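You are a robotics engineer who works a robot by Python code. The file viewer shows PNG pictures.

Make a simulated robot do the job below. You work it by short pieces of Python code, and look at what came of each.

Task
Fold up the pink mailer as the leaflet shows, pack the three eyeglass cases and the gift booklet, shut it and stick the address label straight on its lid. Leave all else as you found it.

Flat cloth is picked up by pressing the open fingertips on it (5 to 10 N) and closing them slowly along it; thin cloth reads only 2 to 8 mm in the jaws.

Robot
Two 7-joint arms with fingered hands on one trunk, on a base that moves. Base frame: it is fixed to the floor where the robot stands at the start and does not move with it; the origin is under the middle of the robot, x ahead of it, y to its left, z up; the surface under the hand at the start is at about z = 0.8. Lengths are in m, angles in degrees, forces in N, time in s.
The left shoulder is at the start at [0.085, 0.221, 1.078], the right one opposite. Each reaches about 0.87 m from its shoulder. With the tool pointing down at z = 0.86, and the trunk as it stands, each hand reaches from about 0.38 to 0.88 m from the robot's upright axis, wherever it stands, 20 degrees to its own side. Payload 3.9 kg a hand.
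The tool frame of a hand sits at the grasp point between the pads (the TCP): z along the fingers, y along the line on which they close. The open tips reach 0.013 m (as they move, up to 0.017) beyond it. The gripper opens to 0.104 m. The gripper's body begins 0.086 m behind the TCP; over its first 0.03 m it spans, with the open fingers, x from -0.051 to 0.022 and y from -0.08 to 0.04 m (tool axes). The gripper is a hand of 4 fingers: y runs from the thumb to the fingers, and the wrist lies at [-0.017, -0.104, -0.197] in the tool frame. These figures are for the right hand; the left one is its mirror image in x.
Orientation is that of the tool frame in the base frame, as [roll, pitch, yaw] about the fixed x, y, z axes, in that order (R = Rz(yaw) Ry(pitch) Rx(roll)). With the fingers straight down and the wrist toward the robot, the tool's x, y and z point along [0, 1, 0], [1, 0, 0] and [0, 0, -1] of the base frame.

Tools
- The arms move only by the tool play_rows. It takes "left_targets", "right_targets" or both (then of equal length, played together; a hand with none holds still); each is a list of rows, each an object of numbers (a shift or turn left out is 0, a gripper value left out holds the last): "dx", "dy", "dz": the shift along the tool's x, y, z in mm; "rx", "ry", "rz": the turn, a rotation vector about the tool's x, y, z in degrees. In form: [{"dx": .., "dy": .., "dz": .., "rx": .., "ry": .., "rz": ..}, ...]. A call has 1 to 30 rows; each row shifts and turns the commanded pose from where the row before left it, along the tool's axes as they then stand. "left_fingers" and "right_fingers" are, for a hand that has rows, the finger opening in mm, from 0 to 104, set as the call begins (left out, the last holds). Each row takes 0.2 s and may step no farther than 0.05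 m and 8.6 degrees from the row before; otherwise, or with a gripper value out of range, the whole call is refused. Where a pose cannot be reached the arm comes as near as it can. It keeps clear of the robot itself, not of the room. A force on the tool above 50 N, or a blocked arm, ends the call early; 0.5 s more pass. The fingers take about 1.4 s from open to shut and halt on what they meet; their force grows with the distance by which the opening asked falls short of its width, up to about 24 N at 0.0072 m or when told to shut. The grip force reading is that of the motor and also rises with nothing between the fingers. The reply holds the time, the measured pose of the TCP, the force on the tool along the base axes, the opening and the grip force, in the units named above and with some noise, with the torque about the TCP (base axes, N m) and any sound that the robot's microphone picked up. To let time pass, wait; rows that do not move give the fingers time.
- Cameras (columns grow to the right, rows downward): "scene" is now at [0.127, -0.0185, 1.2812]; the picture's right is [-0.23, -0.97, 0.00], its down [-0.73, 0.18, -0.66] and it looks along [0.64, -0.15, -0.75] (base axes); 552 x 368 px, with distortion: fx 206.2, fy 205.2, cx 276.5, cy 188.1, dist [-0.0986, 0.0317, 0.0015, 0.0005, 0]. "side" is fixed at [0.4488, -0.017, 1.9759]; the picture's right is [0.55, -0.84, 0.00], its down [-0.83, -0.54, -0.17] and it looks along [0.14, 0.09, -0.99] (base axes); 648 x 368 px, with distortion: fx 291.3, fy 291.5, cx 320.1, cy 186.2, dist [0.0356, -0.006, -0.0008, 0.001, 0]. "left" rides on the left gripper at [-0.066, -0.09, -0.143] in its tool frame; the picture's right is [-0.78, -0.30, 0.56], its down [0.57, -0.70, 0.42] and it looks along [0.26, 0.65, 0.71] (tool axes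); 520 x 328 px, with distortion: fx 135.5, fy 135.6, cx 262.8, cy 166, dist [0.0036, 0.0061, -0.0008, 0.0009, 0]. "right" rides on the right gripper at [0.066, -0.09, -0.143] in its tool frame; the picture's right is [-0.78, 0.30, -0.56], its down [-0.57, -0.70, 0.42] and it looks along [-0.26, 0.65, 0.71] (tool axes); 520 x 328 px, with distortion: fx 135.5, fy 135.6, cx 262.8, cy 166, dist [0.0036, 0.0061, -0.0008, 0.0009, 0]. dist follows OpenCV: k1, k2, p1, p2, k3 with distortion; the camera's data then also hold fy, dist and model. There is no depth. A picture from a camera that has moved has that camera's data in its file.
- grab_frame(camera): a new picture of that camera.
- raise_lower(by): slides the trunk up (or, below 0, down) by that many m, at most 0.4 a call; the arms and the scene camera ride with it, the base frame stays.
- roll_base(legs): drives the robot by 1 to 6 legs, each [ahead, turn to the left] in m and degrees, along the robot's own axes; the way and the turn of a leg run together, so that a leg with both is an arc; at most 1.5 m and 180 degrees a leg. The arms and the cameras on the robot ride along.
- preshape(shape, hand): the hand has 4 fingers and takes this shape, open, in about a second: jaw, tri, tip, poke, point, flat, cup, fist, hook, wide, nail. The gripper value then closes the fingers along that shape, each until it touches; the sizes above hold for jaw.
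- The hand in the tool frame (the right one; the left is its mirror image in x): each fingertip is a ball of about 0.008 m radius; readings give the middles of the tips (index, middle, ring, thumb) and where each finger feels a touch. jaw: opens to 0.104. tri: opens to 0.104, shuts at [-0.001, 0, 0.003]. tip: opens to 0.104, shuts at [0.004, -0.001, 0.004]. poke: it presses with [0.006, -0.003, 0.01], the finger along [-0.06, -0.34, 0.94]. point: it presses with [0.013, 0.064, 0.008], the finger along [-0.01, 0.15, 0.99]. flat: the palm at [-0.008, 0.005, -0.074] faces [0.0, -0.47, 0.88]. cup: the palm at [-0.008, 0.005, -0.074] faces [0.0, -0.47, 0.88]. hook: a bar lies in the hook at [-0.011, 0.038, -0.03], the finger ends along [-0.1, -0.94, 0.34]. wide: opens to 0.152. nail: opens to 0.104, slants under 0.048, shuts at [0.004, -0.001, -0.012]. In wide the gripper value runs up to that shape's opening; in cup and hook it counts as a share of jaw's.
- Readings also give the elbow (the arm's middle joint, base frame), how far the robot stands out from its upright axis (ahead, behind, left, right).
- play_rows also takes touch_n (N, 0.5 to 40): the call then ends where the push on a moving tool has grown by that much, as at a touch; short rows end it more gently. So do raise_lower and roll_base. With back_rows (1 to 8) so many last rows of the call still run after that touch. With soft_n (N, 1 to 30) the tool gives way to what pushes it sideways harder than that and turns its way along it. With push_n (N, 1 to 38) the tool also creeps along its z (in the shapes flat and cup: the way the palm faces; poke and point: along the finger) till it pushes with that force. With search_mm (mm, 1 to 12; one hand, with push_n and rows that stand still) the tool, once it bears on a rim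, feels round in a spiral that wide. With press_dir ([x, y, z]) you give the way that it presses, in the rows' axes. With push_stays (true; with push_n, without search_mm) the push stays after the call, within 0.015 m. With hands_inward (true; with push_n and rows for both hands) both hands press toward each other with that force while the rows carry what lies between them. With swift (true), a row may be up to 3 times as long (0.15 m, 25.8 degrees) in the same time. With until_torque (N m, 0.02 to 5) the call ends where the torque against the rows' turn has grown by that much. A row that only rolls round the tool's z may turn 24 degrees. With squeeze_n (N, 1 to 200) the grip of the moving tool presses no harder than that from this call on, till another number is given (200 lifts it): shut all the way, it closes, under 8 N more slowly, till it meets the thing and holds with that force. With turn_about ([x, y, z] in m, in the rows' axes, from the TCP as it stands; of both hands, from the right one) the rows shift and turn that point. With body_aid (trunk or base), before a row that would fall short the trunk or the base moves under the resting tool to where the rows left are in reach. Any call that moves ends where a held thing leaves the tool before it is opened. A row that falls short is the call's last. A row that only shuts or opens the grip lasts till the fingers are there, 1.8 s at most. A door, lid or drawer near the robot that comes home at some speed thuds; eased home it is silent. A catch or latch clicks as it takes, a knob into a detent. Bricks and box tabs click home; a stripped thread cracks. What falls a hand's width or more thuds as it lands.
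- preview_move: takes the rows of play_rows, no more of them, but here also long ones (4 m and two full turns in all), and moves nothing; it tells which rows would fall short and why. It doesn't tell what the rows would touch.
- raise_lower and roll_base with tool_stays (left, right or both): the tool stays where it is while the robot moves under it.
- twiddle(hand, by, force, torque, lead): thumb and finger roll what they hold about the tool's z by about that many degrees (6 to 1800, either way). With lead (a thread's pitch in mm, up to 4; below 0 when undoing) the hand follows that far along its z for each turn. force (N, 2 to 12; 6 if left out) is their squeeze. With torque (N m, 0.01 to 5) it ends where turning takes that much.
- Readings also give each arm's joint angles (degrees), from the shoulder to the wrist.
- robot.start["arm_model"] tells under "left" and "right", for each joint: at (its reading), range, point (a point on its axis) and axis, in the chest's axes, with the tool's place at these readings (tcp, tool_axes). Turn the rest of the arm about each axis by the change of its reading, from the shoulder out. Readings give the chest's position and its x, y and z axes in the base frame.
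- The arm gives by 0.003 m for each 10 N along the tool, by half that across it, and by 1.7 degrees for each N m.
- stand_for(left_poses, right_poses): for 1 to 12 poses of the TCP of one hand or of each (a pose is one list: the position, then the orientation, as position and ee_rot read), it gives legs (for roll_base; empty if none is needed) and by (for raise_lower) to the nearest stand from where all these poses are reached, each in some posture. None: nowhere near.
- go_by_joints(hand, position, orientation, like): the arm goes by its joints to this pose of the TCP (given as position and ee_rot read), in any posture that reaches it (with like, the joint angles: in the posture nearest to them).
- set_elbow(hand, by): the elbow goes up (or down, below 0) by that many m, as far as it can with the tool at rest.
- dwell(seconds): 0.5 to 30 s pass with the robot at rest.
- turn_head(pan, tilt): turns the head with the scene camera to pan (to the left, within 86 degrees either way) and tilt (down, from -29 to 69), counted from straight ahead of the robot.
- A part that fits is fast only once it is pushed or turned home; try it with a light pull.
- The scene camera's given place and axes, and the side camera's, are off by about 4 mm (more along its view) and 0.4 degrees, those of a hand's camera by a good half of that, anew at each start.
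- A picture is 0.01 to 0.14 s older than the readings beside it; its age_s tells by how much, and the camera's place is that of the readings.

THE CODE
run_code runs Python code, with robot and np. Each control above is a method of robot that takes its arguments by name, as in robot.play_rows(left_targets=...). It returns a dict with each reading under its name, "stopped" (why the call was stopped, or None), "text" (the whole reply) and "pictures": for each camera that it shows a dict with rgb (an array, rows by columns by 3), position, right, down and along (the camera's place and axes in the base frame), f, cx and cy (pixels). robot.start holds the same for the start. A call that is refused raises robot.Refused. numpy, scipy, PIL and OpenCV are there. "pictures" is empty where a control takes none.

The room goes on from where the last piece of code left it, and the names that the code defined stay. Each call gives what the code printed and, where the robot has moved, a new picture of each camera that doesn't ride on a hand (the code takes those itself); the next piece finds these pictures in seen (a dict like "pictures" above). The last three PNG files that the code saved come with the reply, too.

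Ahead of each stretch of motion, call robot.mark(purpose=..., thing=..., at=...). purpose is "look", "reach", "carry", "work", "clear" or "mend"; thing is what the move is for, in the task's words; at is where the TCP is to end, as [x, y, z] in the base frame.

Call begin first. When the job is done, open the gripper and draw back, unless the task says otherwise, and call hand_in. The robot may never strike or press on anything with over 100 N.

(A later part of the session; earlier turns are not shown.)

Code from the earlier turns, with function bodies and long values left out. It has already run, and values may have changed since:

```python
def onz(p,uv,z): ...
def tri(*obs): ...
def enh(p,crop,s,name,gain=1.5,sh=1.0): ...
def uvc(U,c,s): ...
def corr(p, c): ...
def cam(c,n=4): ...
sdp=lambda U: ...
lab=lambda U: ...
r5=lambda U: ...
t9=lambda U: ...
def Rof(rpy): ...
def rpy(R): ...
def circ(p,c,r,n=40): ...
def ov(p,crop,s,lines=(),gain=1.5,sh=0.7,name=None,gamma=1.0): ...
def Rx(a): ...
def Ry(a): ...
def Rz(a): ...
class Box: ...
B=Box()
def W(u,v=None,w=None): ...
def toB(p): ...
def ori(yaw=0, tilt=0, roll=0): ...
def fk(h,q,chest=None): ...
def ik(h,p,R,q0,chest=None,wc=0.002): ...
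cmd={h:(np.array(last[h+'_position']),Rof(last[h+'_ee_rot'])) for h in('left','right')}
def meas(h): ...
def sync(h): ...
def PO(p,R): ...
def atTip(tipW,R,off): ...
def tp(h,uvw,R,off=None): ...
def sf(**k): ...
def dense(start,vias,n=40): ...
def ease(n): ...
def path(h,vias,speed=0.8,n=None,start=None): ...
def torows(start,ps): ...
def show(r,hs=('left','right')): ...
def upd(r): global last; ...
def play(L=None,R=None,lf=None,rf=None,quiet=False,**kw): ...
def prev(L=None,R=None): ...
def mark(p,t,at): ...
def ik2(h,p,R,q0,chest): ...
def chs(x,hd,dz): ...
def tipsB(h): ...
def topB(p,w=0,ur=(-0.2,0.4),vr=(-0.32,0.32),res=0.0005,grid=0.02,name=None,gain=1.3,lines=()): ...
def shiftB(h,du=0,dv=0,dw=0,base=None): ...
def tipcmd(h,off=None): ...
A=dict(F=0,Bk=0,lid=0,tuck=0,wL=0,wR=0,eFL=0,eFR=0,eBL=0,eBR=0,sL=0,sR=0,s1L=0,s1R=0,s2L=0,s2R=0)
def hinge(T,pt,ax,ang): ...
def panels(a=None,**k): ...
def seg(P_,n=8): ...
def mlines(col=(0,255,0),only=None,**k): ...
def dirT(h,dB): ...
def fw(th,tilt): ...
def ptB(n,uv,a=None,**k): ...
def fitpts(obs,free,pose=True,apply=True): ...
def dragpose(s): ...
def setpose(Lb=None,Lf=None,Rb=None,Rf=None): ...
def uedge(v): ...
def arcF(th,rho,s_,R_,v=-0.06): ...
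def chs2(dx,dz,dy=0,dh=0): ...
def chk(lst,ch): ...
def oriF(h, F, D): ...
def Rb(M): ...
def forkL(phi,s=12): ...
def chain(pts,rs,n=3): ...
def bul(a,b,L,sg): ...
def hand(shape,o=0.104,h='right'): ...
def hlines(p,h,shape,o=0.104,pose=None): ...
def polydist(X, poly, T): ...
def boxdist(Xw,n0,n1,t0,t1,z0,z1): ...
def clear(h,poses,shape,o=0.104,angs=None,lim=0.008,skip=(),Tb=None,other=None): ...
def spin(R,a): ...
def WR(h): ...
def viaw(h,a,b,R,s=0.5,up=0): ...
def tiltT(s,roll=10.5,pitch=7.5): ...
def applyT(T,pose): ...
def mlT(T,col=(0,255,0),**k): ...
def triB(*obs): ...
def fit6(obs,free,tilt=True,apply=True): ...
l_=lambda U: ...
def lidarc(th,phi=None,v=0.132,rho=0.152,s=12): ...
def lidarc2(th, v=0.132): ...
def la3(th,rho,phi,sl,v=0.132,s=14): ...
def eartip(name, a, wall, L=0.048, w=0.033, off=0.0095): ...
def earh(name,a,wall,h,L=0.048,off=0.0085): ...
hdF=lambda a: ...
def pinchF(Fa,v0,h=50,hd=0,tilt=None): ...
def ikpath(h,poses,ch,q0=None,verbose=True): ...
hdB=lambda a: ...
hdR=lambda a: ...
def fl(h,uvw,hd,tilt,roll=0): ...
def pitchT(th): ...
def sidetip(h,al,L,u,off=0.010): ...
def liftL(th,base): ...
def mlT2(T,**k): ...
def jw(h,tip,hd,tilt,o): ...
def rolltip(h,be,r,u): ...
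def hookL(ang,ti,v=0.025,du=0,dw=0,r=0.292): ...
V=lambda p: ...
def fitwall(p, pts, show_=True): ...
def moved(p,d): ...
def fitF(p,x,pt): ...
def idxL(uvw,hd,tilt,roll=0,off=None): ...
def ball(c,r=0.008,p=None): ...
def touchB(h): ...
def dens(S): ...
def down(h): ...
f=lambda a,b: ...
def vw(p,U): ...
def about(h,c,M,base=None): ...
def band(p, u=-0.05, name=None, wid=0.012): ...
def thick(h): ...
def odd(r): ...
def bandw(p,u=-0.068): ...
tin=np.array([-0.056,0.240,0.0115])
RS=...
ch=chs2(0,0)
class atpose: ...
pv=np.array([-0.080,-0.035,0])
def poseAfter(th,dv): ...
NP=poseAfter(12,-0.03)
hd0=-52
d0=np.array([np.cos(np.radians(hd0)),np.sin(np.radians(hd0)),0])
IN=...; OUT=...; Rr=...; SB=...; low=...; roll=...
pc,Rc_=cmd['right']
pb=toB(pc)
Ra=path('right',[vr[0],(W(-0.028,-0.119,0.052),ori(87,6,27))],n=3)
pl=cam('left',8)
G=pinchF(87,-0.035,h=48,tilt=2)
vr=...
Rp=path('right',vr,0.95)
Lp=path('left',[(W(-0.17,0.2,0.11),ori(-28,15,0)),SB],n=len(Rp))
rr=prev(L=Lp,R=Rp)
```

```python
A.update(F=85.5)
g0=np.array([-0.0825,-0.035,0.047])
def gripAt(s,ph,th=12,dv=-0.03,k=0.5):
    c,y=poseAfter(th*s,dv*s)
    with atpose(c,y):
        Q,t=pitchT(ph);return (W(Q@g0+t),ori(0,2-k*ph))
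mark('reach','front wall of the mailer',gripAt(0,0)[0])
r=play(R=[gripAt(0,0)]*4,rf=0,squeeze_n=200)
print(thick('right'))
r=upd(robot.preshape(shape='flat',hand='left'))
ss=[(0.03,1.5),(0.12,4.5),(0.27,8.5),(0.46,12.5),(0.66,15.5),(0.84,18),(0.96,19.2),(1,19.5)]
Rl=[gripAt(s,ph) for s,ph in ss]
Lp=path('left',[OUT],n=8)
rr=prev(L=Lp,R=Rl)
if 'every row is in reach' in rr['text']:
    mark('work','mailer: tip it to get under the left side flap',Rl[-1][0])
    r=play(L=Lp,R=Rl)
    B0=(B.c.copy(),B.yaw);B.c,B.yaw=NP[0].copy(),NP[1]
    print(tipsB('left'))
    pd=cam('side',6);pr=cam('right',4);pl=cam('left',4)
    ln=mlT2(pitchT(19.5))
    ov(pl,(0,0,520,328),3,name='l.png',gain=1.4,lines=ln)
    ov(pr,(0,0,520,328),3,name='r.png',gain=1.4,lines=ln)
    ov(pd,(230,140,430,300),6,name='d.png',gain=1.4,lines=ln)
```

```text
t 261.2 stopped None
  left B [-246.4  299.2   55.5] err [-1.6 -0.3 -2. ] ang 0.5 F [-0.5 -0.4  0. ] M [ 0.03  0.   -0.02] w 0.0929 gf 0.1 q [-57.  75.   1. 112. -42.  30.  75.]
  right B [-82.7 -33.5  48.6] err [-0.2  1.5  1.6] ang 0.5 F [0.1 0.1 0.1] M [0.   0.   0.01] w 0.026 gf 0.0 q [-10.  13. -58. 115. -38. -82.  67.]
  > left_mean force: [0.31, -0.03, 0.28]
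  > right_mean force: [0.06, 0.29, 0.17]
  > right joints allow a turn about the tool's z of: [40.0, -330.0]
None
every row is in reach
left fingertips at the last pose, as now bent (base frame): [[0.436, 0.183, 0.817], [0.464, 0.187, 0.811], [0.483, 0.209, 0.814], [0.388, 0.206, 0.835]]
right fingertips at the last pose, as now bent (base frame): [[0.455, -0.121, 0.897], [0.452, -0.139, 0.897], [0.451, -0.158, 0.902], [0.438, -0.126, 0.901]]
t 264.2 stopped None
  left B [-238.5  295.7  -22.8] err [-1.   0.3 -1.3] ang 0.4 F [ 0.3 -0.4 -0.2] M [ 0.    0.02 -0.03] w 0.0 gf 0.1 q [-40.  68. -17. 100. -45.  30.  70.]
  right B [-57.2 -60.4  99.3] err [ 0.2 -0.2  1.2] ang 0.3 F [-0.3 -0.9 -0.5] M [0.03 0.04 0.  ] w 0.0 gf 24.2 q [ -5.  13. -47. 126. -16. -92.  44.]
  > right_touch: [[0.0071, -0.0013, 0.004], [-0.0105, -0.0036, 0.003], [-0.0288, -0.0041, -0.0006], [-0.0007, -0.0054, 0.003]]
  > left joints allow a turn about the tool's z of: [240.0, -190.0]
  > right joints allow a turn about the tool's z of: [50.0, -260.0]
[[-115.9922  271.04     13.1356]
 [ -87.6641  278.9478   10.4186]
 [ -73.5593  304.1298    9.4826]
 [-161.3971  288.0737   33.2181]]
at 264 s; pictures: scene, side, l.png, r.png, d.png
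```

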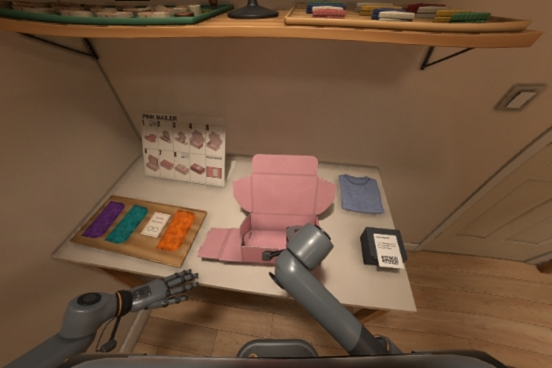

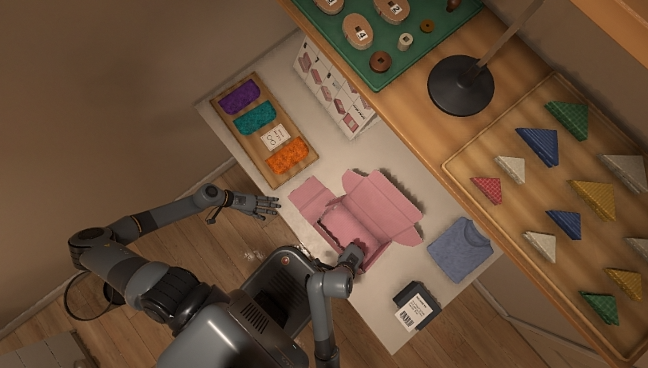

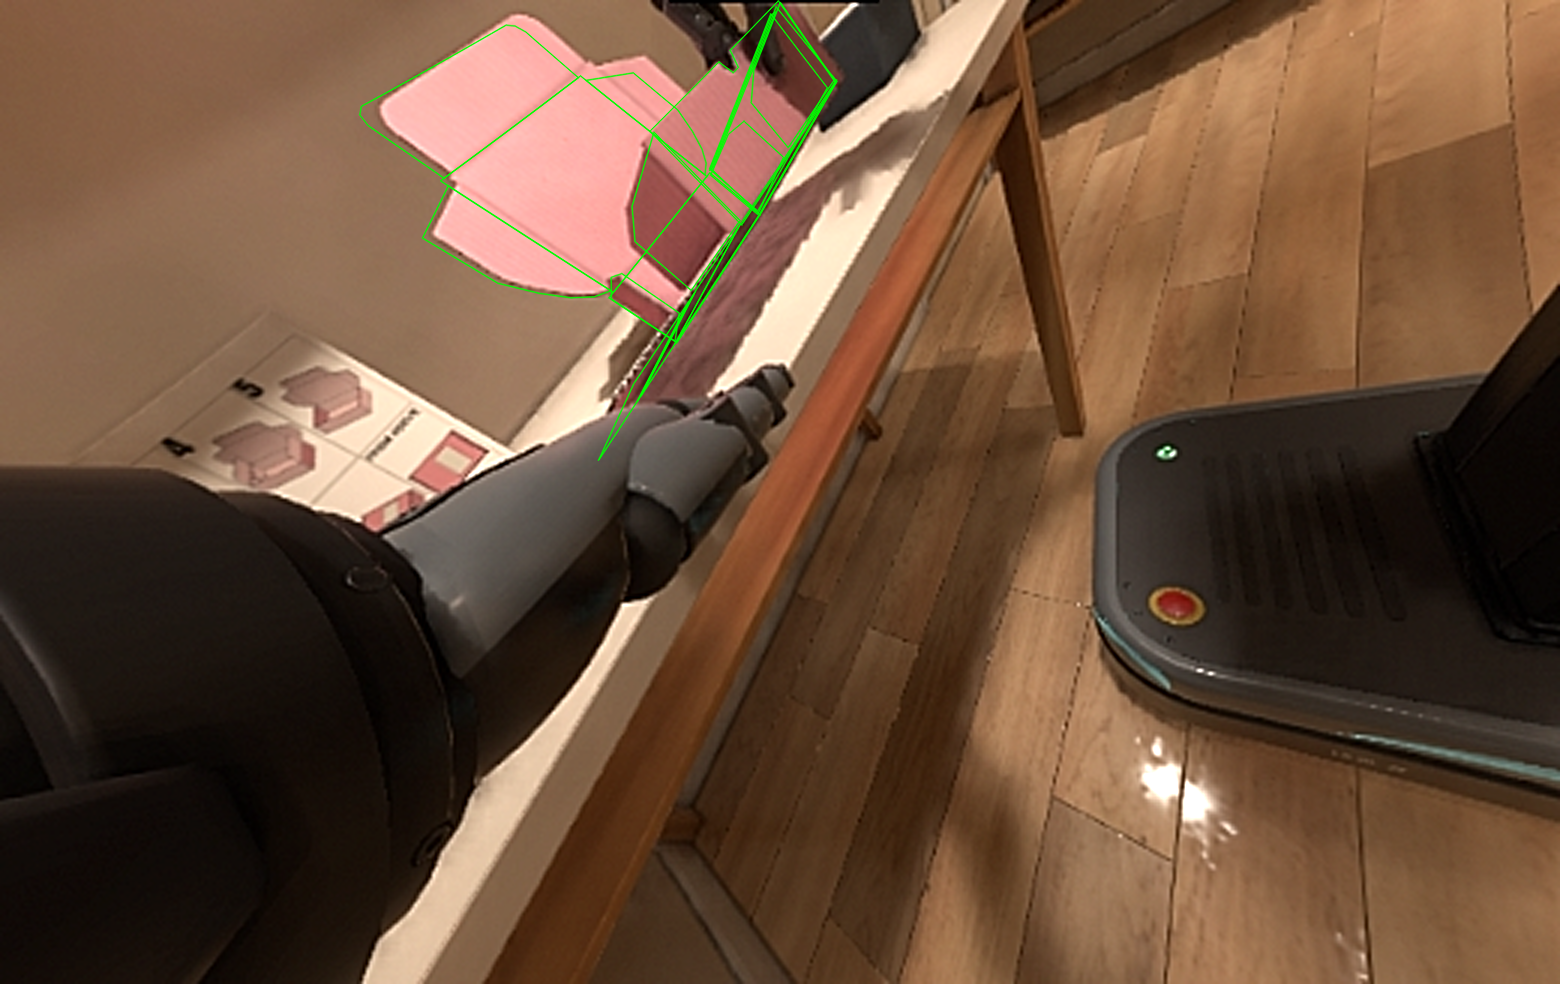

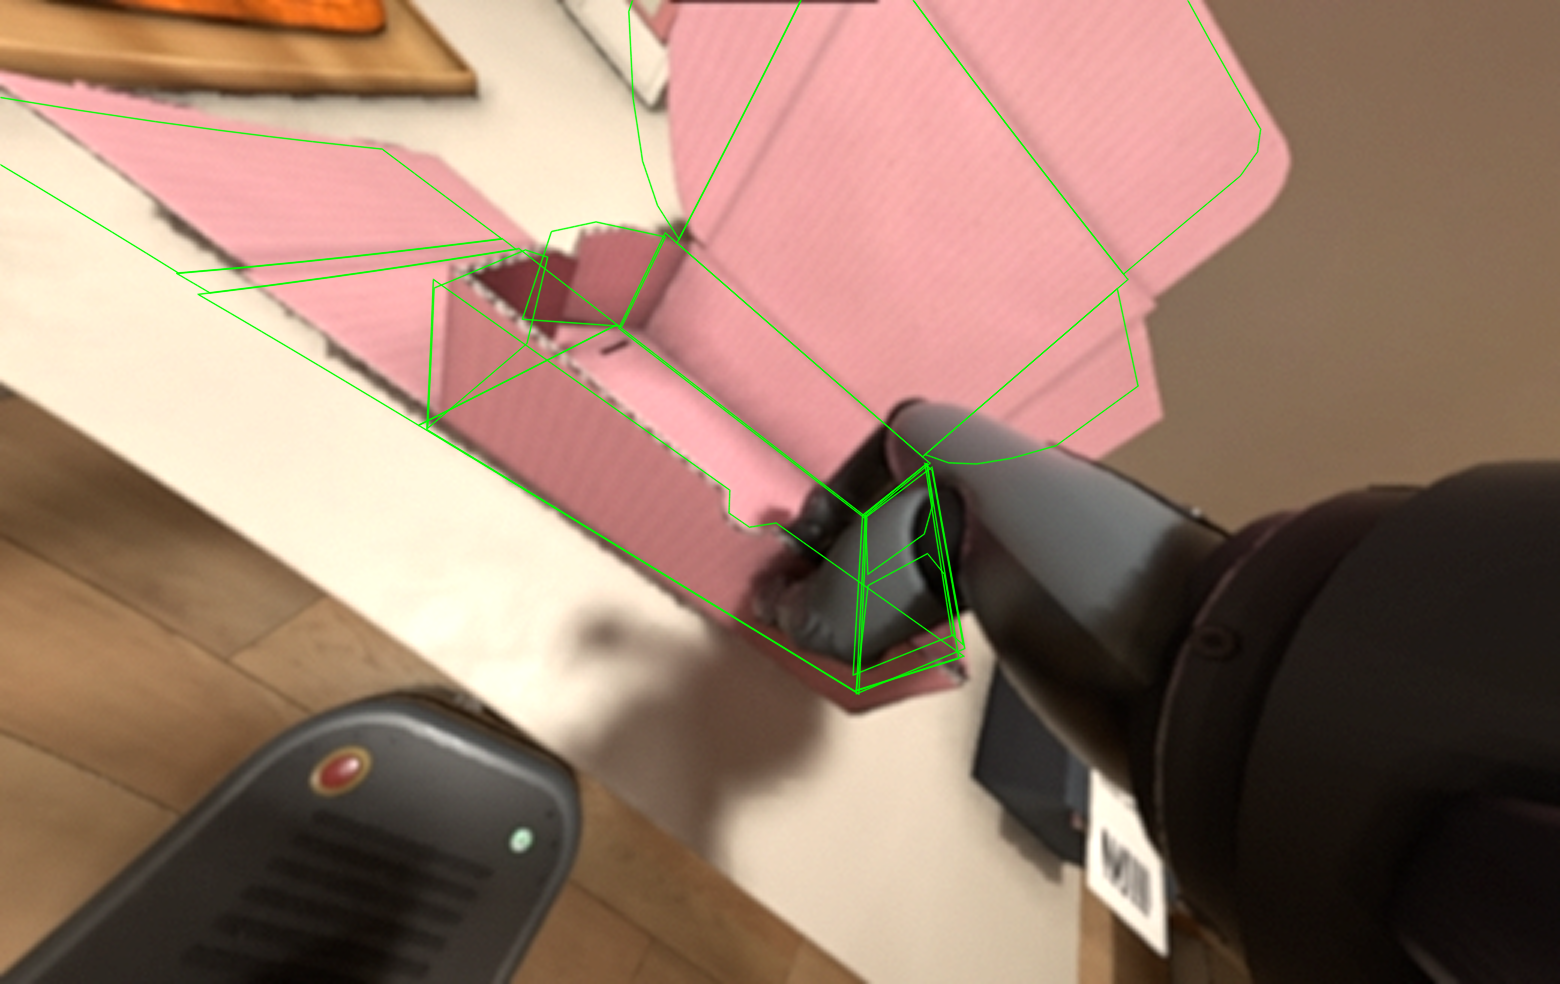

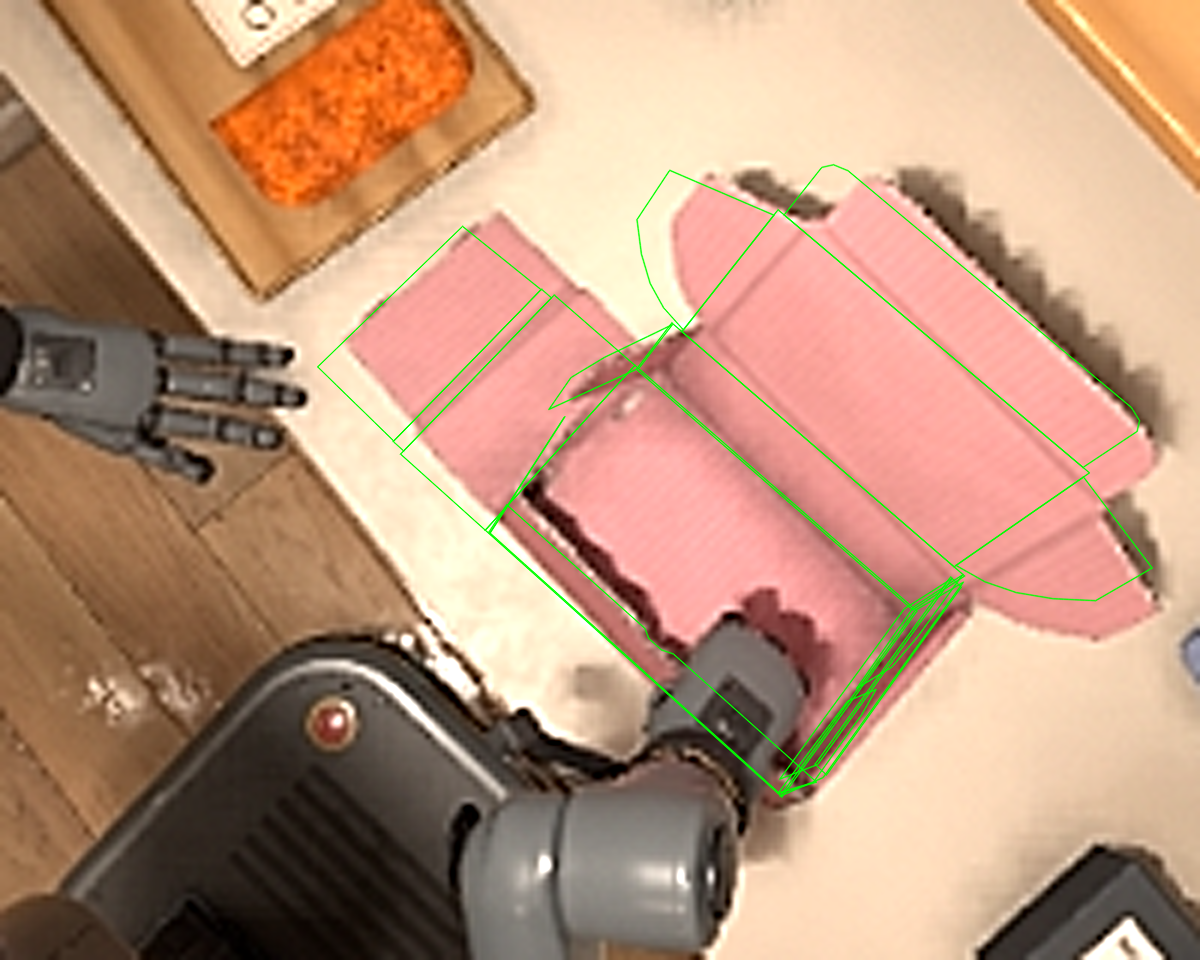

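```python
pw=W(-0.056,-0.035,0);B.yaw-=4.7;B.c=pw-Rz(B.yaw)@np.array([-0.056,-0.035,0])
ln=mlT2(pitchT(19.5));ov(pd,(230,140,430,300),5,name='d.png',gain=1.4,lines=ln)
hd0=-49;d0=np.array([np.cos(np.radians(hd0)),np.sin(np.radians(hd0)),0])
IN=fl('left',tin,hd0,8,-2)
Lp=path('left',[IN],0.45)
clear('left',Lp,'flat',Tb=pitchT(19.5),lim=0.014)
mark('reach','left side flap of the mailer',IN[0])
r=play(L=Lp)
print(tipsB('left'))
```

```text
left ('index', 'table') [(0, 7), (1, 6), (2, 6), (3, 6)]
    left ('middle', 'table') [(0, 6), (1, 6), (2, 6), (3, 6)]
    left ('ring', 'table') [(0, 8), (1, 8), (2, 8), (3, 7)]
    left ('ring', 'tray') [(0, 13), (1, 11)]
    left ('middle', 's2L') [(3, 14)]
    left ('ring', 's2L') [(3, 11)]
t 265.4 stopped None
  left B [-131.1  311.6  -22.9] err [ 0.2  3.  -0.4] ang 0.3 F [-0.1 -0.3 -0.1] M [-0.04  0.02  0.05] w 0.0 gf 0.1 q [-23.  70. -29.  98. -49.  27.  80.]
  right B [-56.6 -35.   99.2] err [0.2 0.  1.1] ang 0.3 F [-0.3  0.4  0.2] M [ 0.05  0.02 -0.01] w 0.0 gf 24.1 q [ -5.  13. -47. 126. -16. -92.  44.]
  > right_touch: [[0.0075, -0.0005, 0.0042], [-0.0111, -0.0027, 0.0032], [-0.0301, -0.0045, -0.0004], [-0.0016, -0.0054, 0.0033]]
  > left joints allow a turn about the tool's z of: [250.0, -180.0]
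[[ -82.9487  234.0751   12.7217]
 [ -55.0621  243.41      9.9651]
 [ -42.2486  269.2742    9.0674]
 [-129.1092  248.7423   32.9489]]
at 265 s; pictures: scene, side, d.png
```

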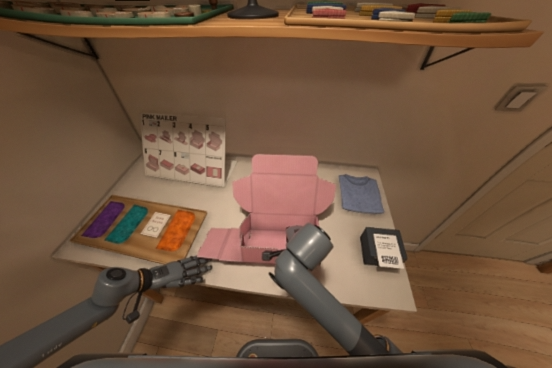

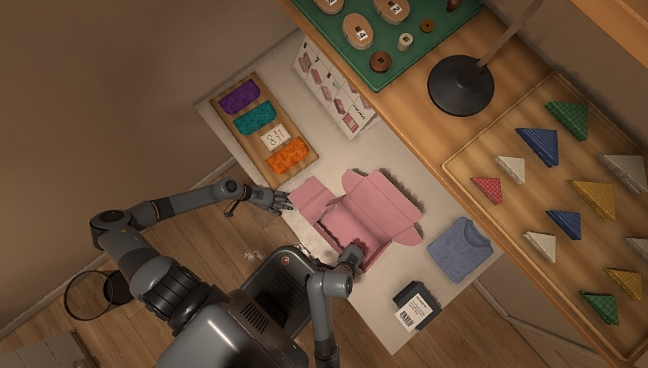

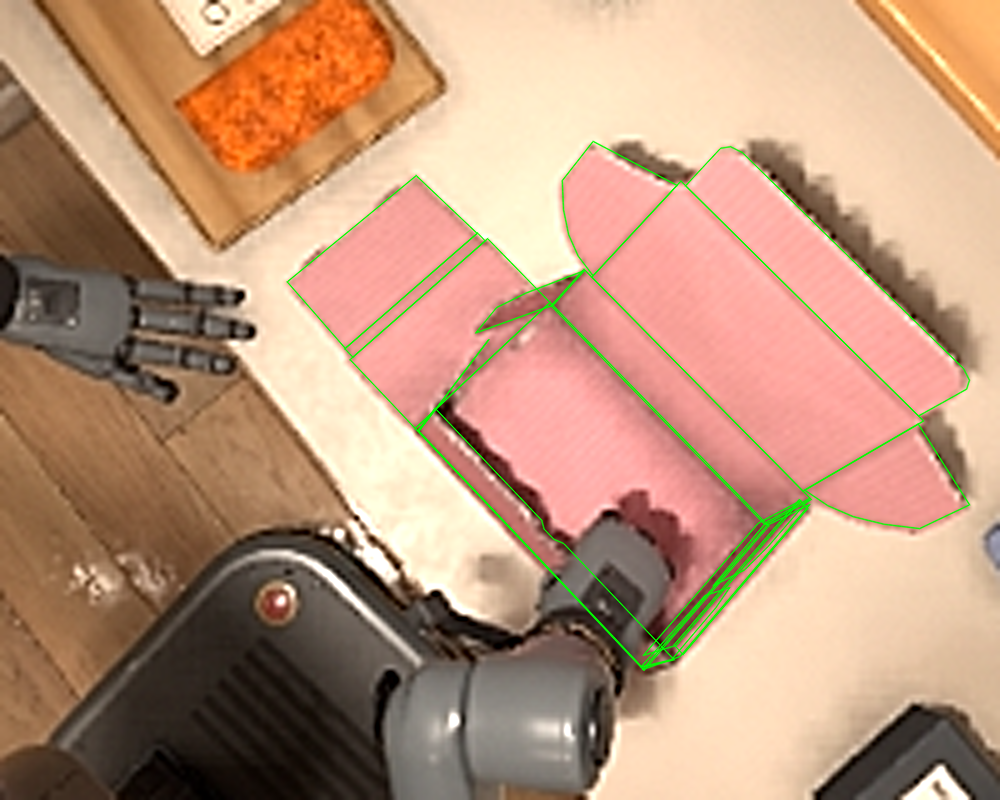

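```python
def gripP(ph,k=0.5):
    Q,t=pitchT(ph);return (W(Q@g0+t),ori(4.7,2-k*ph))
print(toB(gripP(19.5)[0])*1000,toB(cmd['right'][0])*1000)
Rl=[gripP(p) for p in (18,15,11,7,3.5,1.2,0)]
mark('work','mailer: hold it by the front wall',Rl[-1][0])
r=play(R=Rl)
if not r['stopped']:
    r=play(R=[cmd['right']]*4,push_n=15,push_stays=True); sync('right')
print(tipsB('left'))
pd=cam('side',6);pr=cam('right',4)
topB(pd,0,(-0.14,0.14),(-0.16,0.32),0.0004,gain=1.4,name='d.png')
ov(pr,(0,0,340,260),4,name='r.png',gain=1.4,lines=mlines(sL=12,only=['F','eFL','eBL','base','sL','s2L']))
```

```text
[-56.8801 -35.      98.0992] [-56.8771 -35.0721  98.0992]
t 267.3 stopped None
  left B [-131.6  311.5  -23.2] err [-0.3  2.9 -0.7] ang 0.3 F [-0.2  1.  -1.3] M [0.03 0.05 0.  ] w 0.0 gf 0.2 q [-23.  70. -29.  98. -49.  27.  80.]
  right B [-81.9 -33.1  48.8] err [0.6 1.9 1.8] ang 0.3 F [1.3 0.2 2.3] M [ 0.02 -0.09 -0.03] w 0.0 gf 23.9 q [-14.  21. -55. 122. -31. -73.  55.]
  > left_touch: [-, [0.0119, 0.0944, -0.0432], -, -]
  > right_touch: [[0.0079, 0.0002, 0.0046], [-0.0113, -0.0034, 0.0038], [-0.0287, -0.0044, -0.0007], [-0.0001, -0.0034, 0.0018]]
  > right joints allow a turn about the tool's z of: [50.0, -340.0]
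t 268.2 stopped None
  left B [-133.3  311.2  -23.6] err [-2.   2.6 -1.1] ang 0.3 F [ 0.3 -0.3 -0.7] M [ 0.03 -0.    0.02] w 0.0 gf 0.1 q [-23.  70. -29.  98. -49.  27.  80.]
  right B [-82.2 -33.9  47.7] err [0.3 1.1 0.7] ang 0.8 F [-1.  -0.3 14.2] M [-0.03 -0.02  0.01] w 0.0 gf 24.4 q [-14.  21. -54. 122. -31. -72.  56.]
  > left_mean force: [-0.09, 0.09, -1.03]
  > left_touch: [-, [0.0126, 0.0963, -0.0404], -, -]
  > right_mean force: [-0.2, 0.38, 10.08]
  > right_still pressing with: 15
  > right_touch: [[0.0082, -0.0009, 0.005], [-0.0114, -0.0034, 0.0033], [-0.0283, -0.0043, -0.0015], [-0.0002, -0.0054, 0.0018]]
  > right joints allow a turn about the tool's z of: [50.0, -340.0]
[[ -85.2112  233.6497   12.0217]
 [ -56.7864  242.3662    9.177 ]
 [ -44.5111  268.8488    8.3674]
 [-131.3717  248.3169   32.2489]]
at 268 s; pictures: scene, side, d.png, r.png
```

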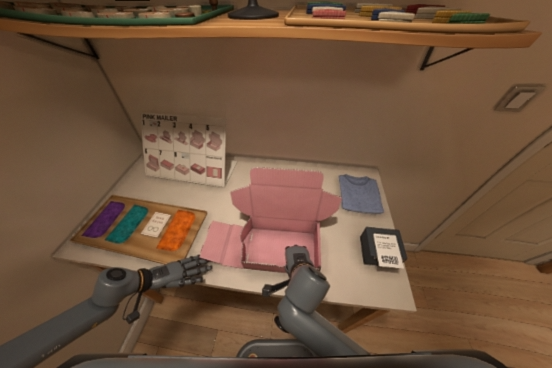

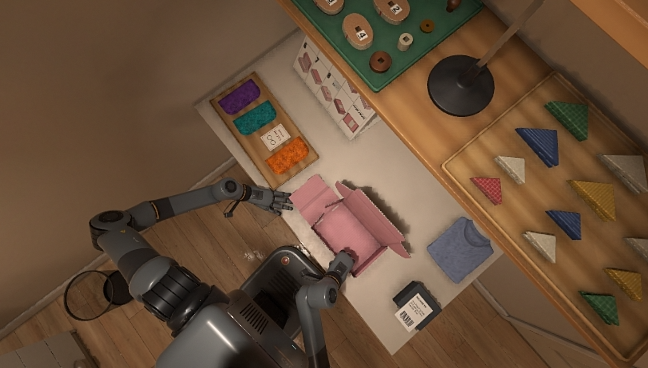

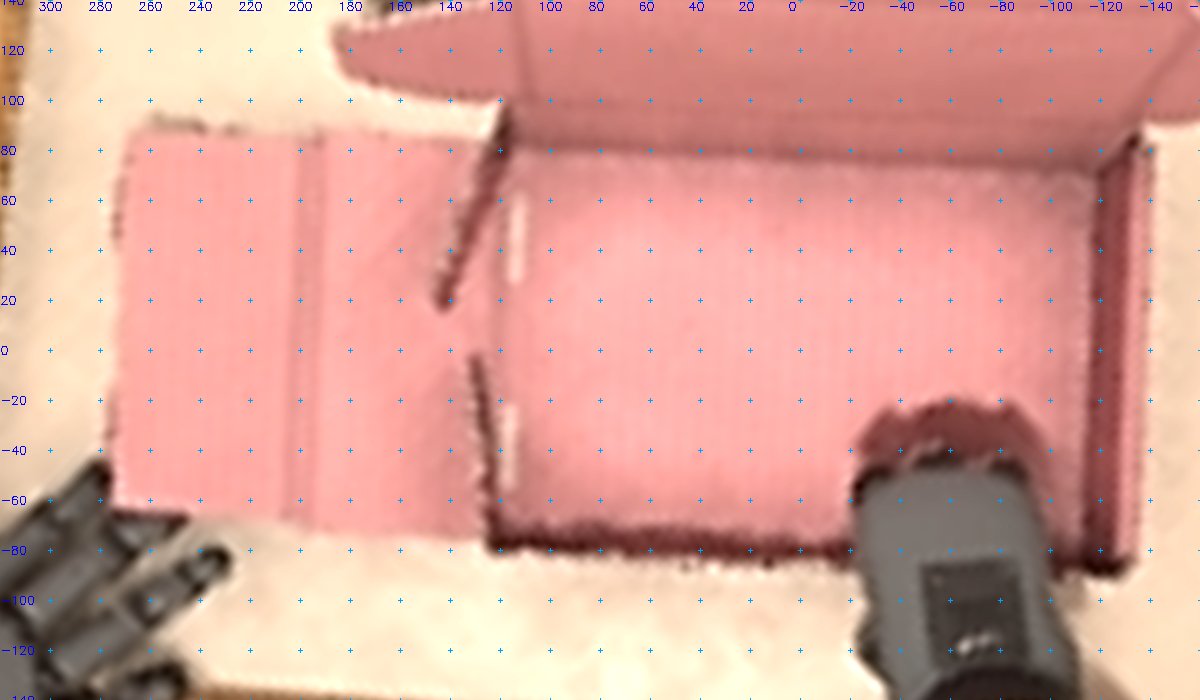

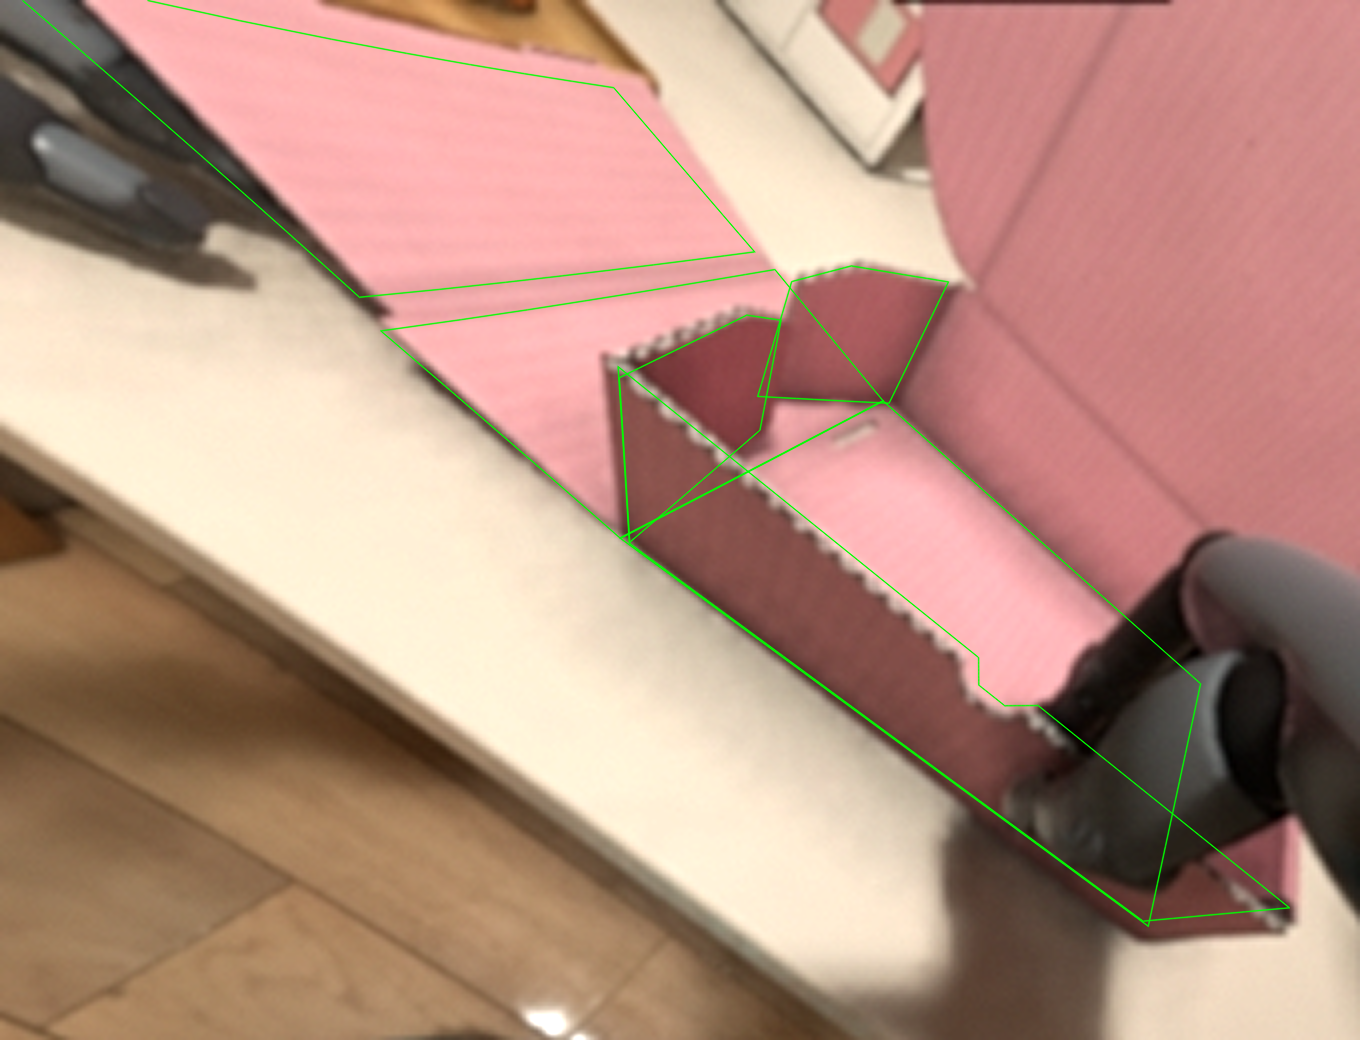

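```python
setpose(Lb=(45.3,112.3),Lf=(-38.7,115.5))
A.update(F=84.5,Bk=84)
print(tipsB('left'))
RS=[(17,0.113,-0.055,-48,8,-2),(28,0.109,-0.050,-51,8,-2),(41,0.110,-0.046,-56,9,-1),(56,0.118,-0.042,-64,11,0),(70,0.124,-0.038,-75,15,0),(82,0.130,-0.035,-84,21,0),(91,0.134,-0.034,-89,26,0)]
Rr=[fl('left',sidetip('left',a,L,u),hd,ti,ro) for a,L,u,hd,ti,ro in RS]
hold=('right','jaw',0.0,cmd['right'])
Lp=path('left',Rr[:4],0.5)
clear('left',Rr,'flat',angs=[dict(sL=q[0]) for q in RS],lim=0.012,other=hold)
rr=prev(L=path('left',Rr,0.6))
if 'every row is in reach' in rr['text']:
    mark('work','mailer: left side wall up',Rr[-1][0])
    r=play(L=Lp);print(tipsB('left'),thick('left'))
    pr=cam('right',4)
    ov(pr,(0,0,340,260),4,name='r.png',gain=1.4,lines=mlines(sL=55,eBL=75,only=['F','eFL','eBL','base','sL','s2L']))
```

```text
shift [-1.1349 -2.5156] -2.181641403551468 now [ 0.5113 -0.1092  0.803 ] -15.319787991799819 n 0.5204863879315123 t 0.049886274741726314
[[ -93.0056  232.7935   12.0217]
 [ -64.9332  242.5857    9.177 ]
 [ -53.675   269.5165    8.3674]
 [-139.691   245.6928   32.2489]]
    left ('index', 's2L') [(0, 3), (1, -1), (2, -1), (3, 1), (4, 6), (5, 10), (6, 11)]
    left ('middle', 's2L') [(0, -8), (1, -5), (2, 1), (3, 1), (4, 1), (5, 0), (6, 0)]
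    left ('ring', 's2L') [(0, 0), (1, 6), (5, 11), (6, 9)]
every row is in reach
left fingertips at the last pose, as now bent (base frame): [[0.489, 0.042, 0.933], [0.512, 0.023, 0.935], [0.541, 0.027, 0.931], [0.475, 0.092, 0.938]]
t 269.9 stopped None
  left B [-95.3 282.   53.2] err [-0.3  1.5  1.1] ang 0.4 F [0.6 1.8 0.4] M [-0.01  0.03  0.13] w 0.0 gf 0.0 q [-11.  76. -29. 101. -51.  41.  82.]
  right B [-78.2 -32.9  47.6] err [ 1.6  1.6 -0.1] ang 0.1 F [ 1.  -0.1 13. ] M [-0.05 -0.01 -0.09] w 0.0 gf 24.2 q [-14.  21. -54. 122. -31. -72.  56.]
  > left_touch: [-, [0.0064, 0.1156, -0.0199], -, -]
  > right_still pressing with: 15
  > right_touch: [[0.0081, 0.001, 0.0054], [-0.0096, -0.0031, 0.0033], [-0.0295, -0.0056, -0.0011], [0.0003, -0.0046, 0.0017]]
  > left joints allow a turn about the tool's z of: [310.0, -180.0]
[[ -71.152   193.7671   95.7209]
 [ -40.6828  196.4611   94.3285]
 [ -22.3665  219.4488   91.5645]
 [-112.8118  222.6146  110.1731]] [None, (-41.1, 186.5, 95.0), None, None]
at 270 s; pictures: scene, side, r.png
```

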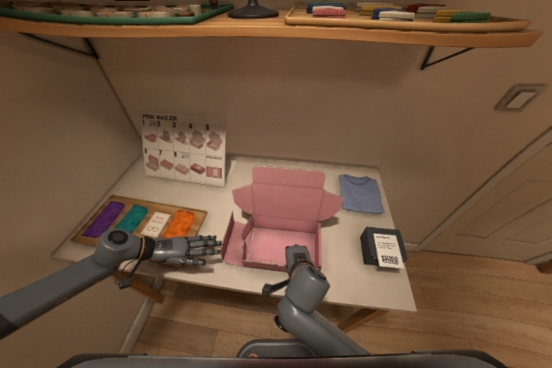

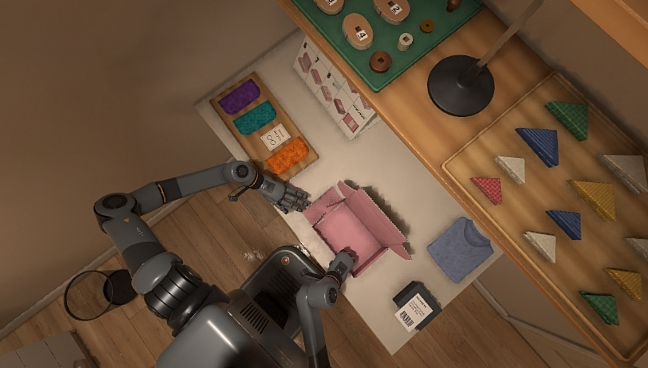

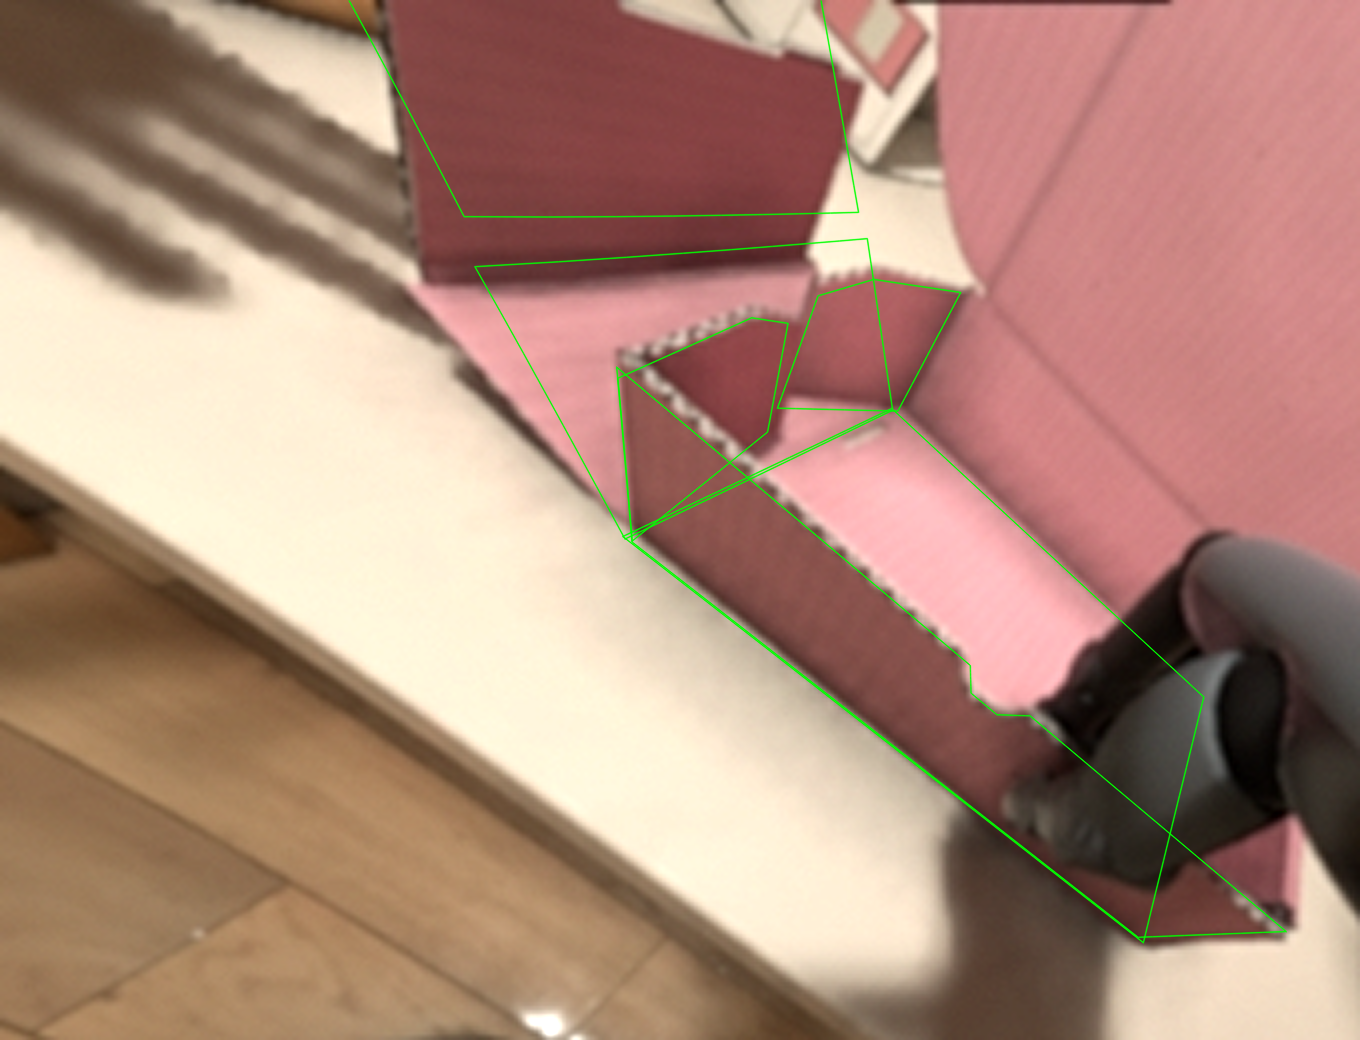

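```python
pts=[(-0.046,0.202,0.075,-68),(-0.050,0.205,0.052,-72),(-0.052,0.203,0.043,-74)]
Lp=path('left',[fl('left',p[:3],p[3],8,0) for p in pts],0.5)
push=[fl('left',(-0.052,v_,w_),-75,8,0) for v_,w_ in((0.199,0.043),(0.195,0.044),(0.191,0.046),(0.187,0.050),(0.182,0.056),(0.176,0.062))]
clear('left',Lp+push,'flat',skip=('sL','s1L','s2L'),lim=0.012)
mark('work','mailer: left side wall up',push[-1][0])
r=play(L=Lp,quiet=True)
r=play(L=push,touch_n=9);print(tipsB('left'),thick('left'))
pr=cam('right',4)
ov(pr,(0,0,340,260),4,name='r.png',gain=1.4,lines=mlines(sL=48,s1L=35,eBL=80,only=['F','eFL','eBL','base','sL','s2L']))
```

```text
left clear
t 273.2 stopped None
  left B [-89.  271.3  29.1] err [-0.5  0.3  1.5] ang 0.4 F [0.9 2.  0.1] M [-0.14 -0.03  0.09] w 0.096 gf 0.1 q [  0.  72. -37.  94. -58.  48.  81.]
  right B [-78.2 -33.   47.8] err [1.7 1.5 0.1] ang 0.2 F [ 2.2  0.2 13.3] M [ 0.02 -0.05 -0.08] w 0.0 gf 24.5 q [-14.  21. -54. 122. -31. -72.  56.]
  > left_touch: [-, [0.0066, 0.1191, -0.0261], -, -]
  > right_still pressing with: 15
  > right_touch: [[0.0085, 0.0009, 0.0048], [-0.0106, -0.0028, 0.004], [-0.0287, -0.006, -0.0002], [-0.0003, -0.0037, 0.0025]]
  > left joints allow a turn about the tool's z of: [310.0, -50.0]
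[[ -80.8624  180.0504   65.9801]
 [ -50.8914  172.6748   70.7595]
 [ -28.9229  194.1186   62.9435]
 [-116.8087  213.6609   83.7003]] [None, (-52.8, 162.8, 71.9), None, None]
at 273 s; pictures: scene, side, r.png
```

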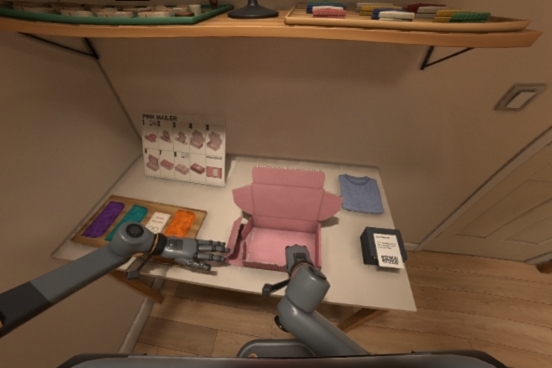

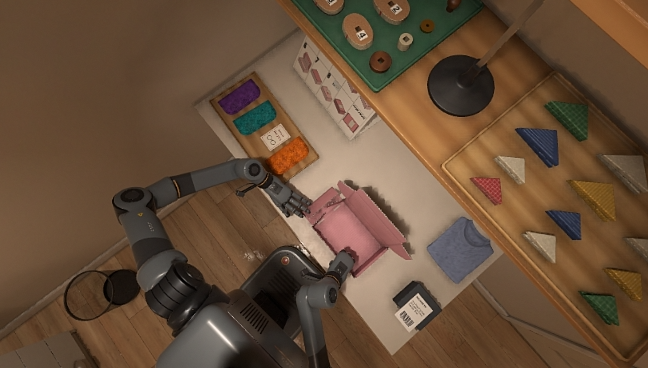

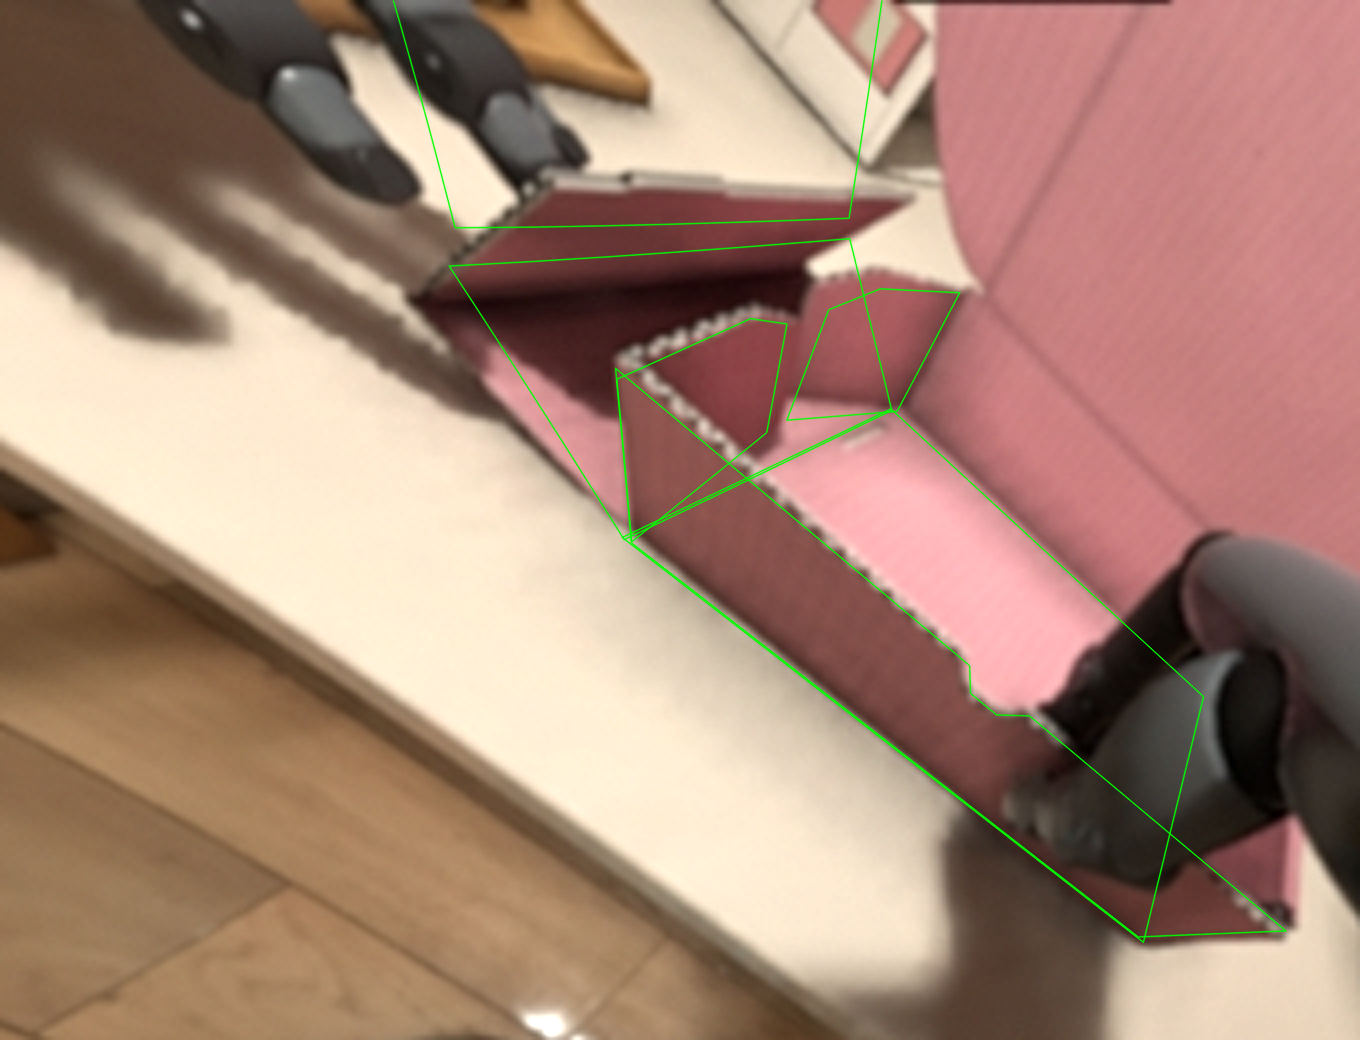

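```python
pts=[(0.196,0.052),(0.214,0.034),(0.221,0.016),(0.205,0.0115),(0.186,0.0115)]
Lp=path('left',[fl('left',(-0.046,v_,w_),-76,10,0) for v_,w_ in pts],0.4)
clear('left',Lp,'flat',skip=('sL','s1L','s2L'),lim=0.012)
up=[fl('left',(-0.046,v_,w_),-78,10,0) for v_,w_ in((0.183,0.015),(0.181,0.020),(0.179,0.025),(0.176,0.030),(0.172,0.035),(0.167,0.041),(0.162,0.046))]
clear('left',up,'flat',skip=('sL','s1L','s2L'),lim=0.012)
mark('mend','mailer: left side wall up',up[-1][0])
r=play(L=Lp);print(tipsB('left'),thick('left'))
pr=cam('right',4)
ov(pr,(0,0,340,260),4,name='r.png',gain=1.4,lines=mlines(sL=20,s1L=25,eBL=70,only=['F','eFL','eBL','base','sL','s2L']))
```

```text
left ('thumb', 'tray') [(3, 8), (4, 6), (5, 12)]
    left ('index', 'table') [(4, 4), (5, 4), (6, 4)]
    left ('middle', 'table') [(4, 6), (5, 6), (6, 6)]
    left ('ring', 'table') [(4, 8), (5, 8), (6, 8)]
    left ('index', 'table') [(0, 8)]
    left ('middle', 'table') [(0, 9)]
    left ('ring', 'table') [(0, 12)]
t 275.3 stopped None
  left B [-81.4 287.2 -25. ] err [-1.   6.8  1.4] ang 1.5 F [-0.9 16.3  1.4] M [-0.65 -0.18  0.5 ] w 0.096 gf 0.2 q [  2.  63. -40.  80. -55.  52.  70.]
  right B [-78.2 -37.2  46.2] err [ 1.7 -2.8 -1.5] ang 0.5 F [ -0.9 -11.6  17. ] M [ 0.    0.   -0.08] w 0.0 gf 23.9 q [-14.  21. -54. 122. -31. -72.  55.]
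  > left_touch: [-, [0.0075, 0.1065, -0.0101], -, -]
  > right_still pressing with: 15
  > right_touch: [[0.008, -0.0004, 0.0045], [-0.0098, -0.0027, 0.0036], [-0.0277, -0.0062, -0.0005], [-0.0011, -0.0049, 0.002]]
  > left joints allow a turn about the tool's z of: [240.0, -210.0]
[[ -73.8086  197.7842   16.0858]
 [ -45.6568  198.066     5.1275]
 [ -21.3172  210.5849   13.087 ]
 [-109.9562  232.1612   31.8141]] [None, (-47.3, 190.1, 5.1), None, None]
at 276 s; pictures: scene, side, r.png
```

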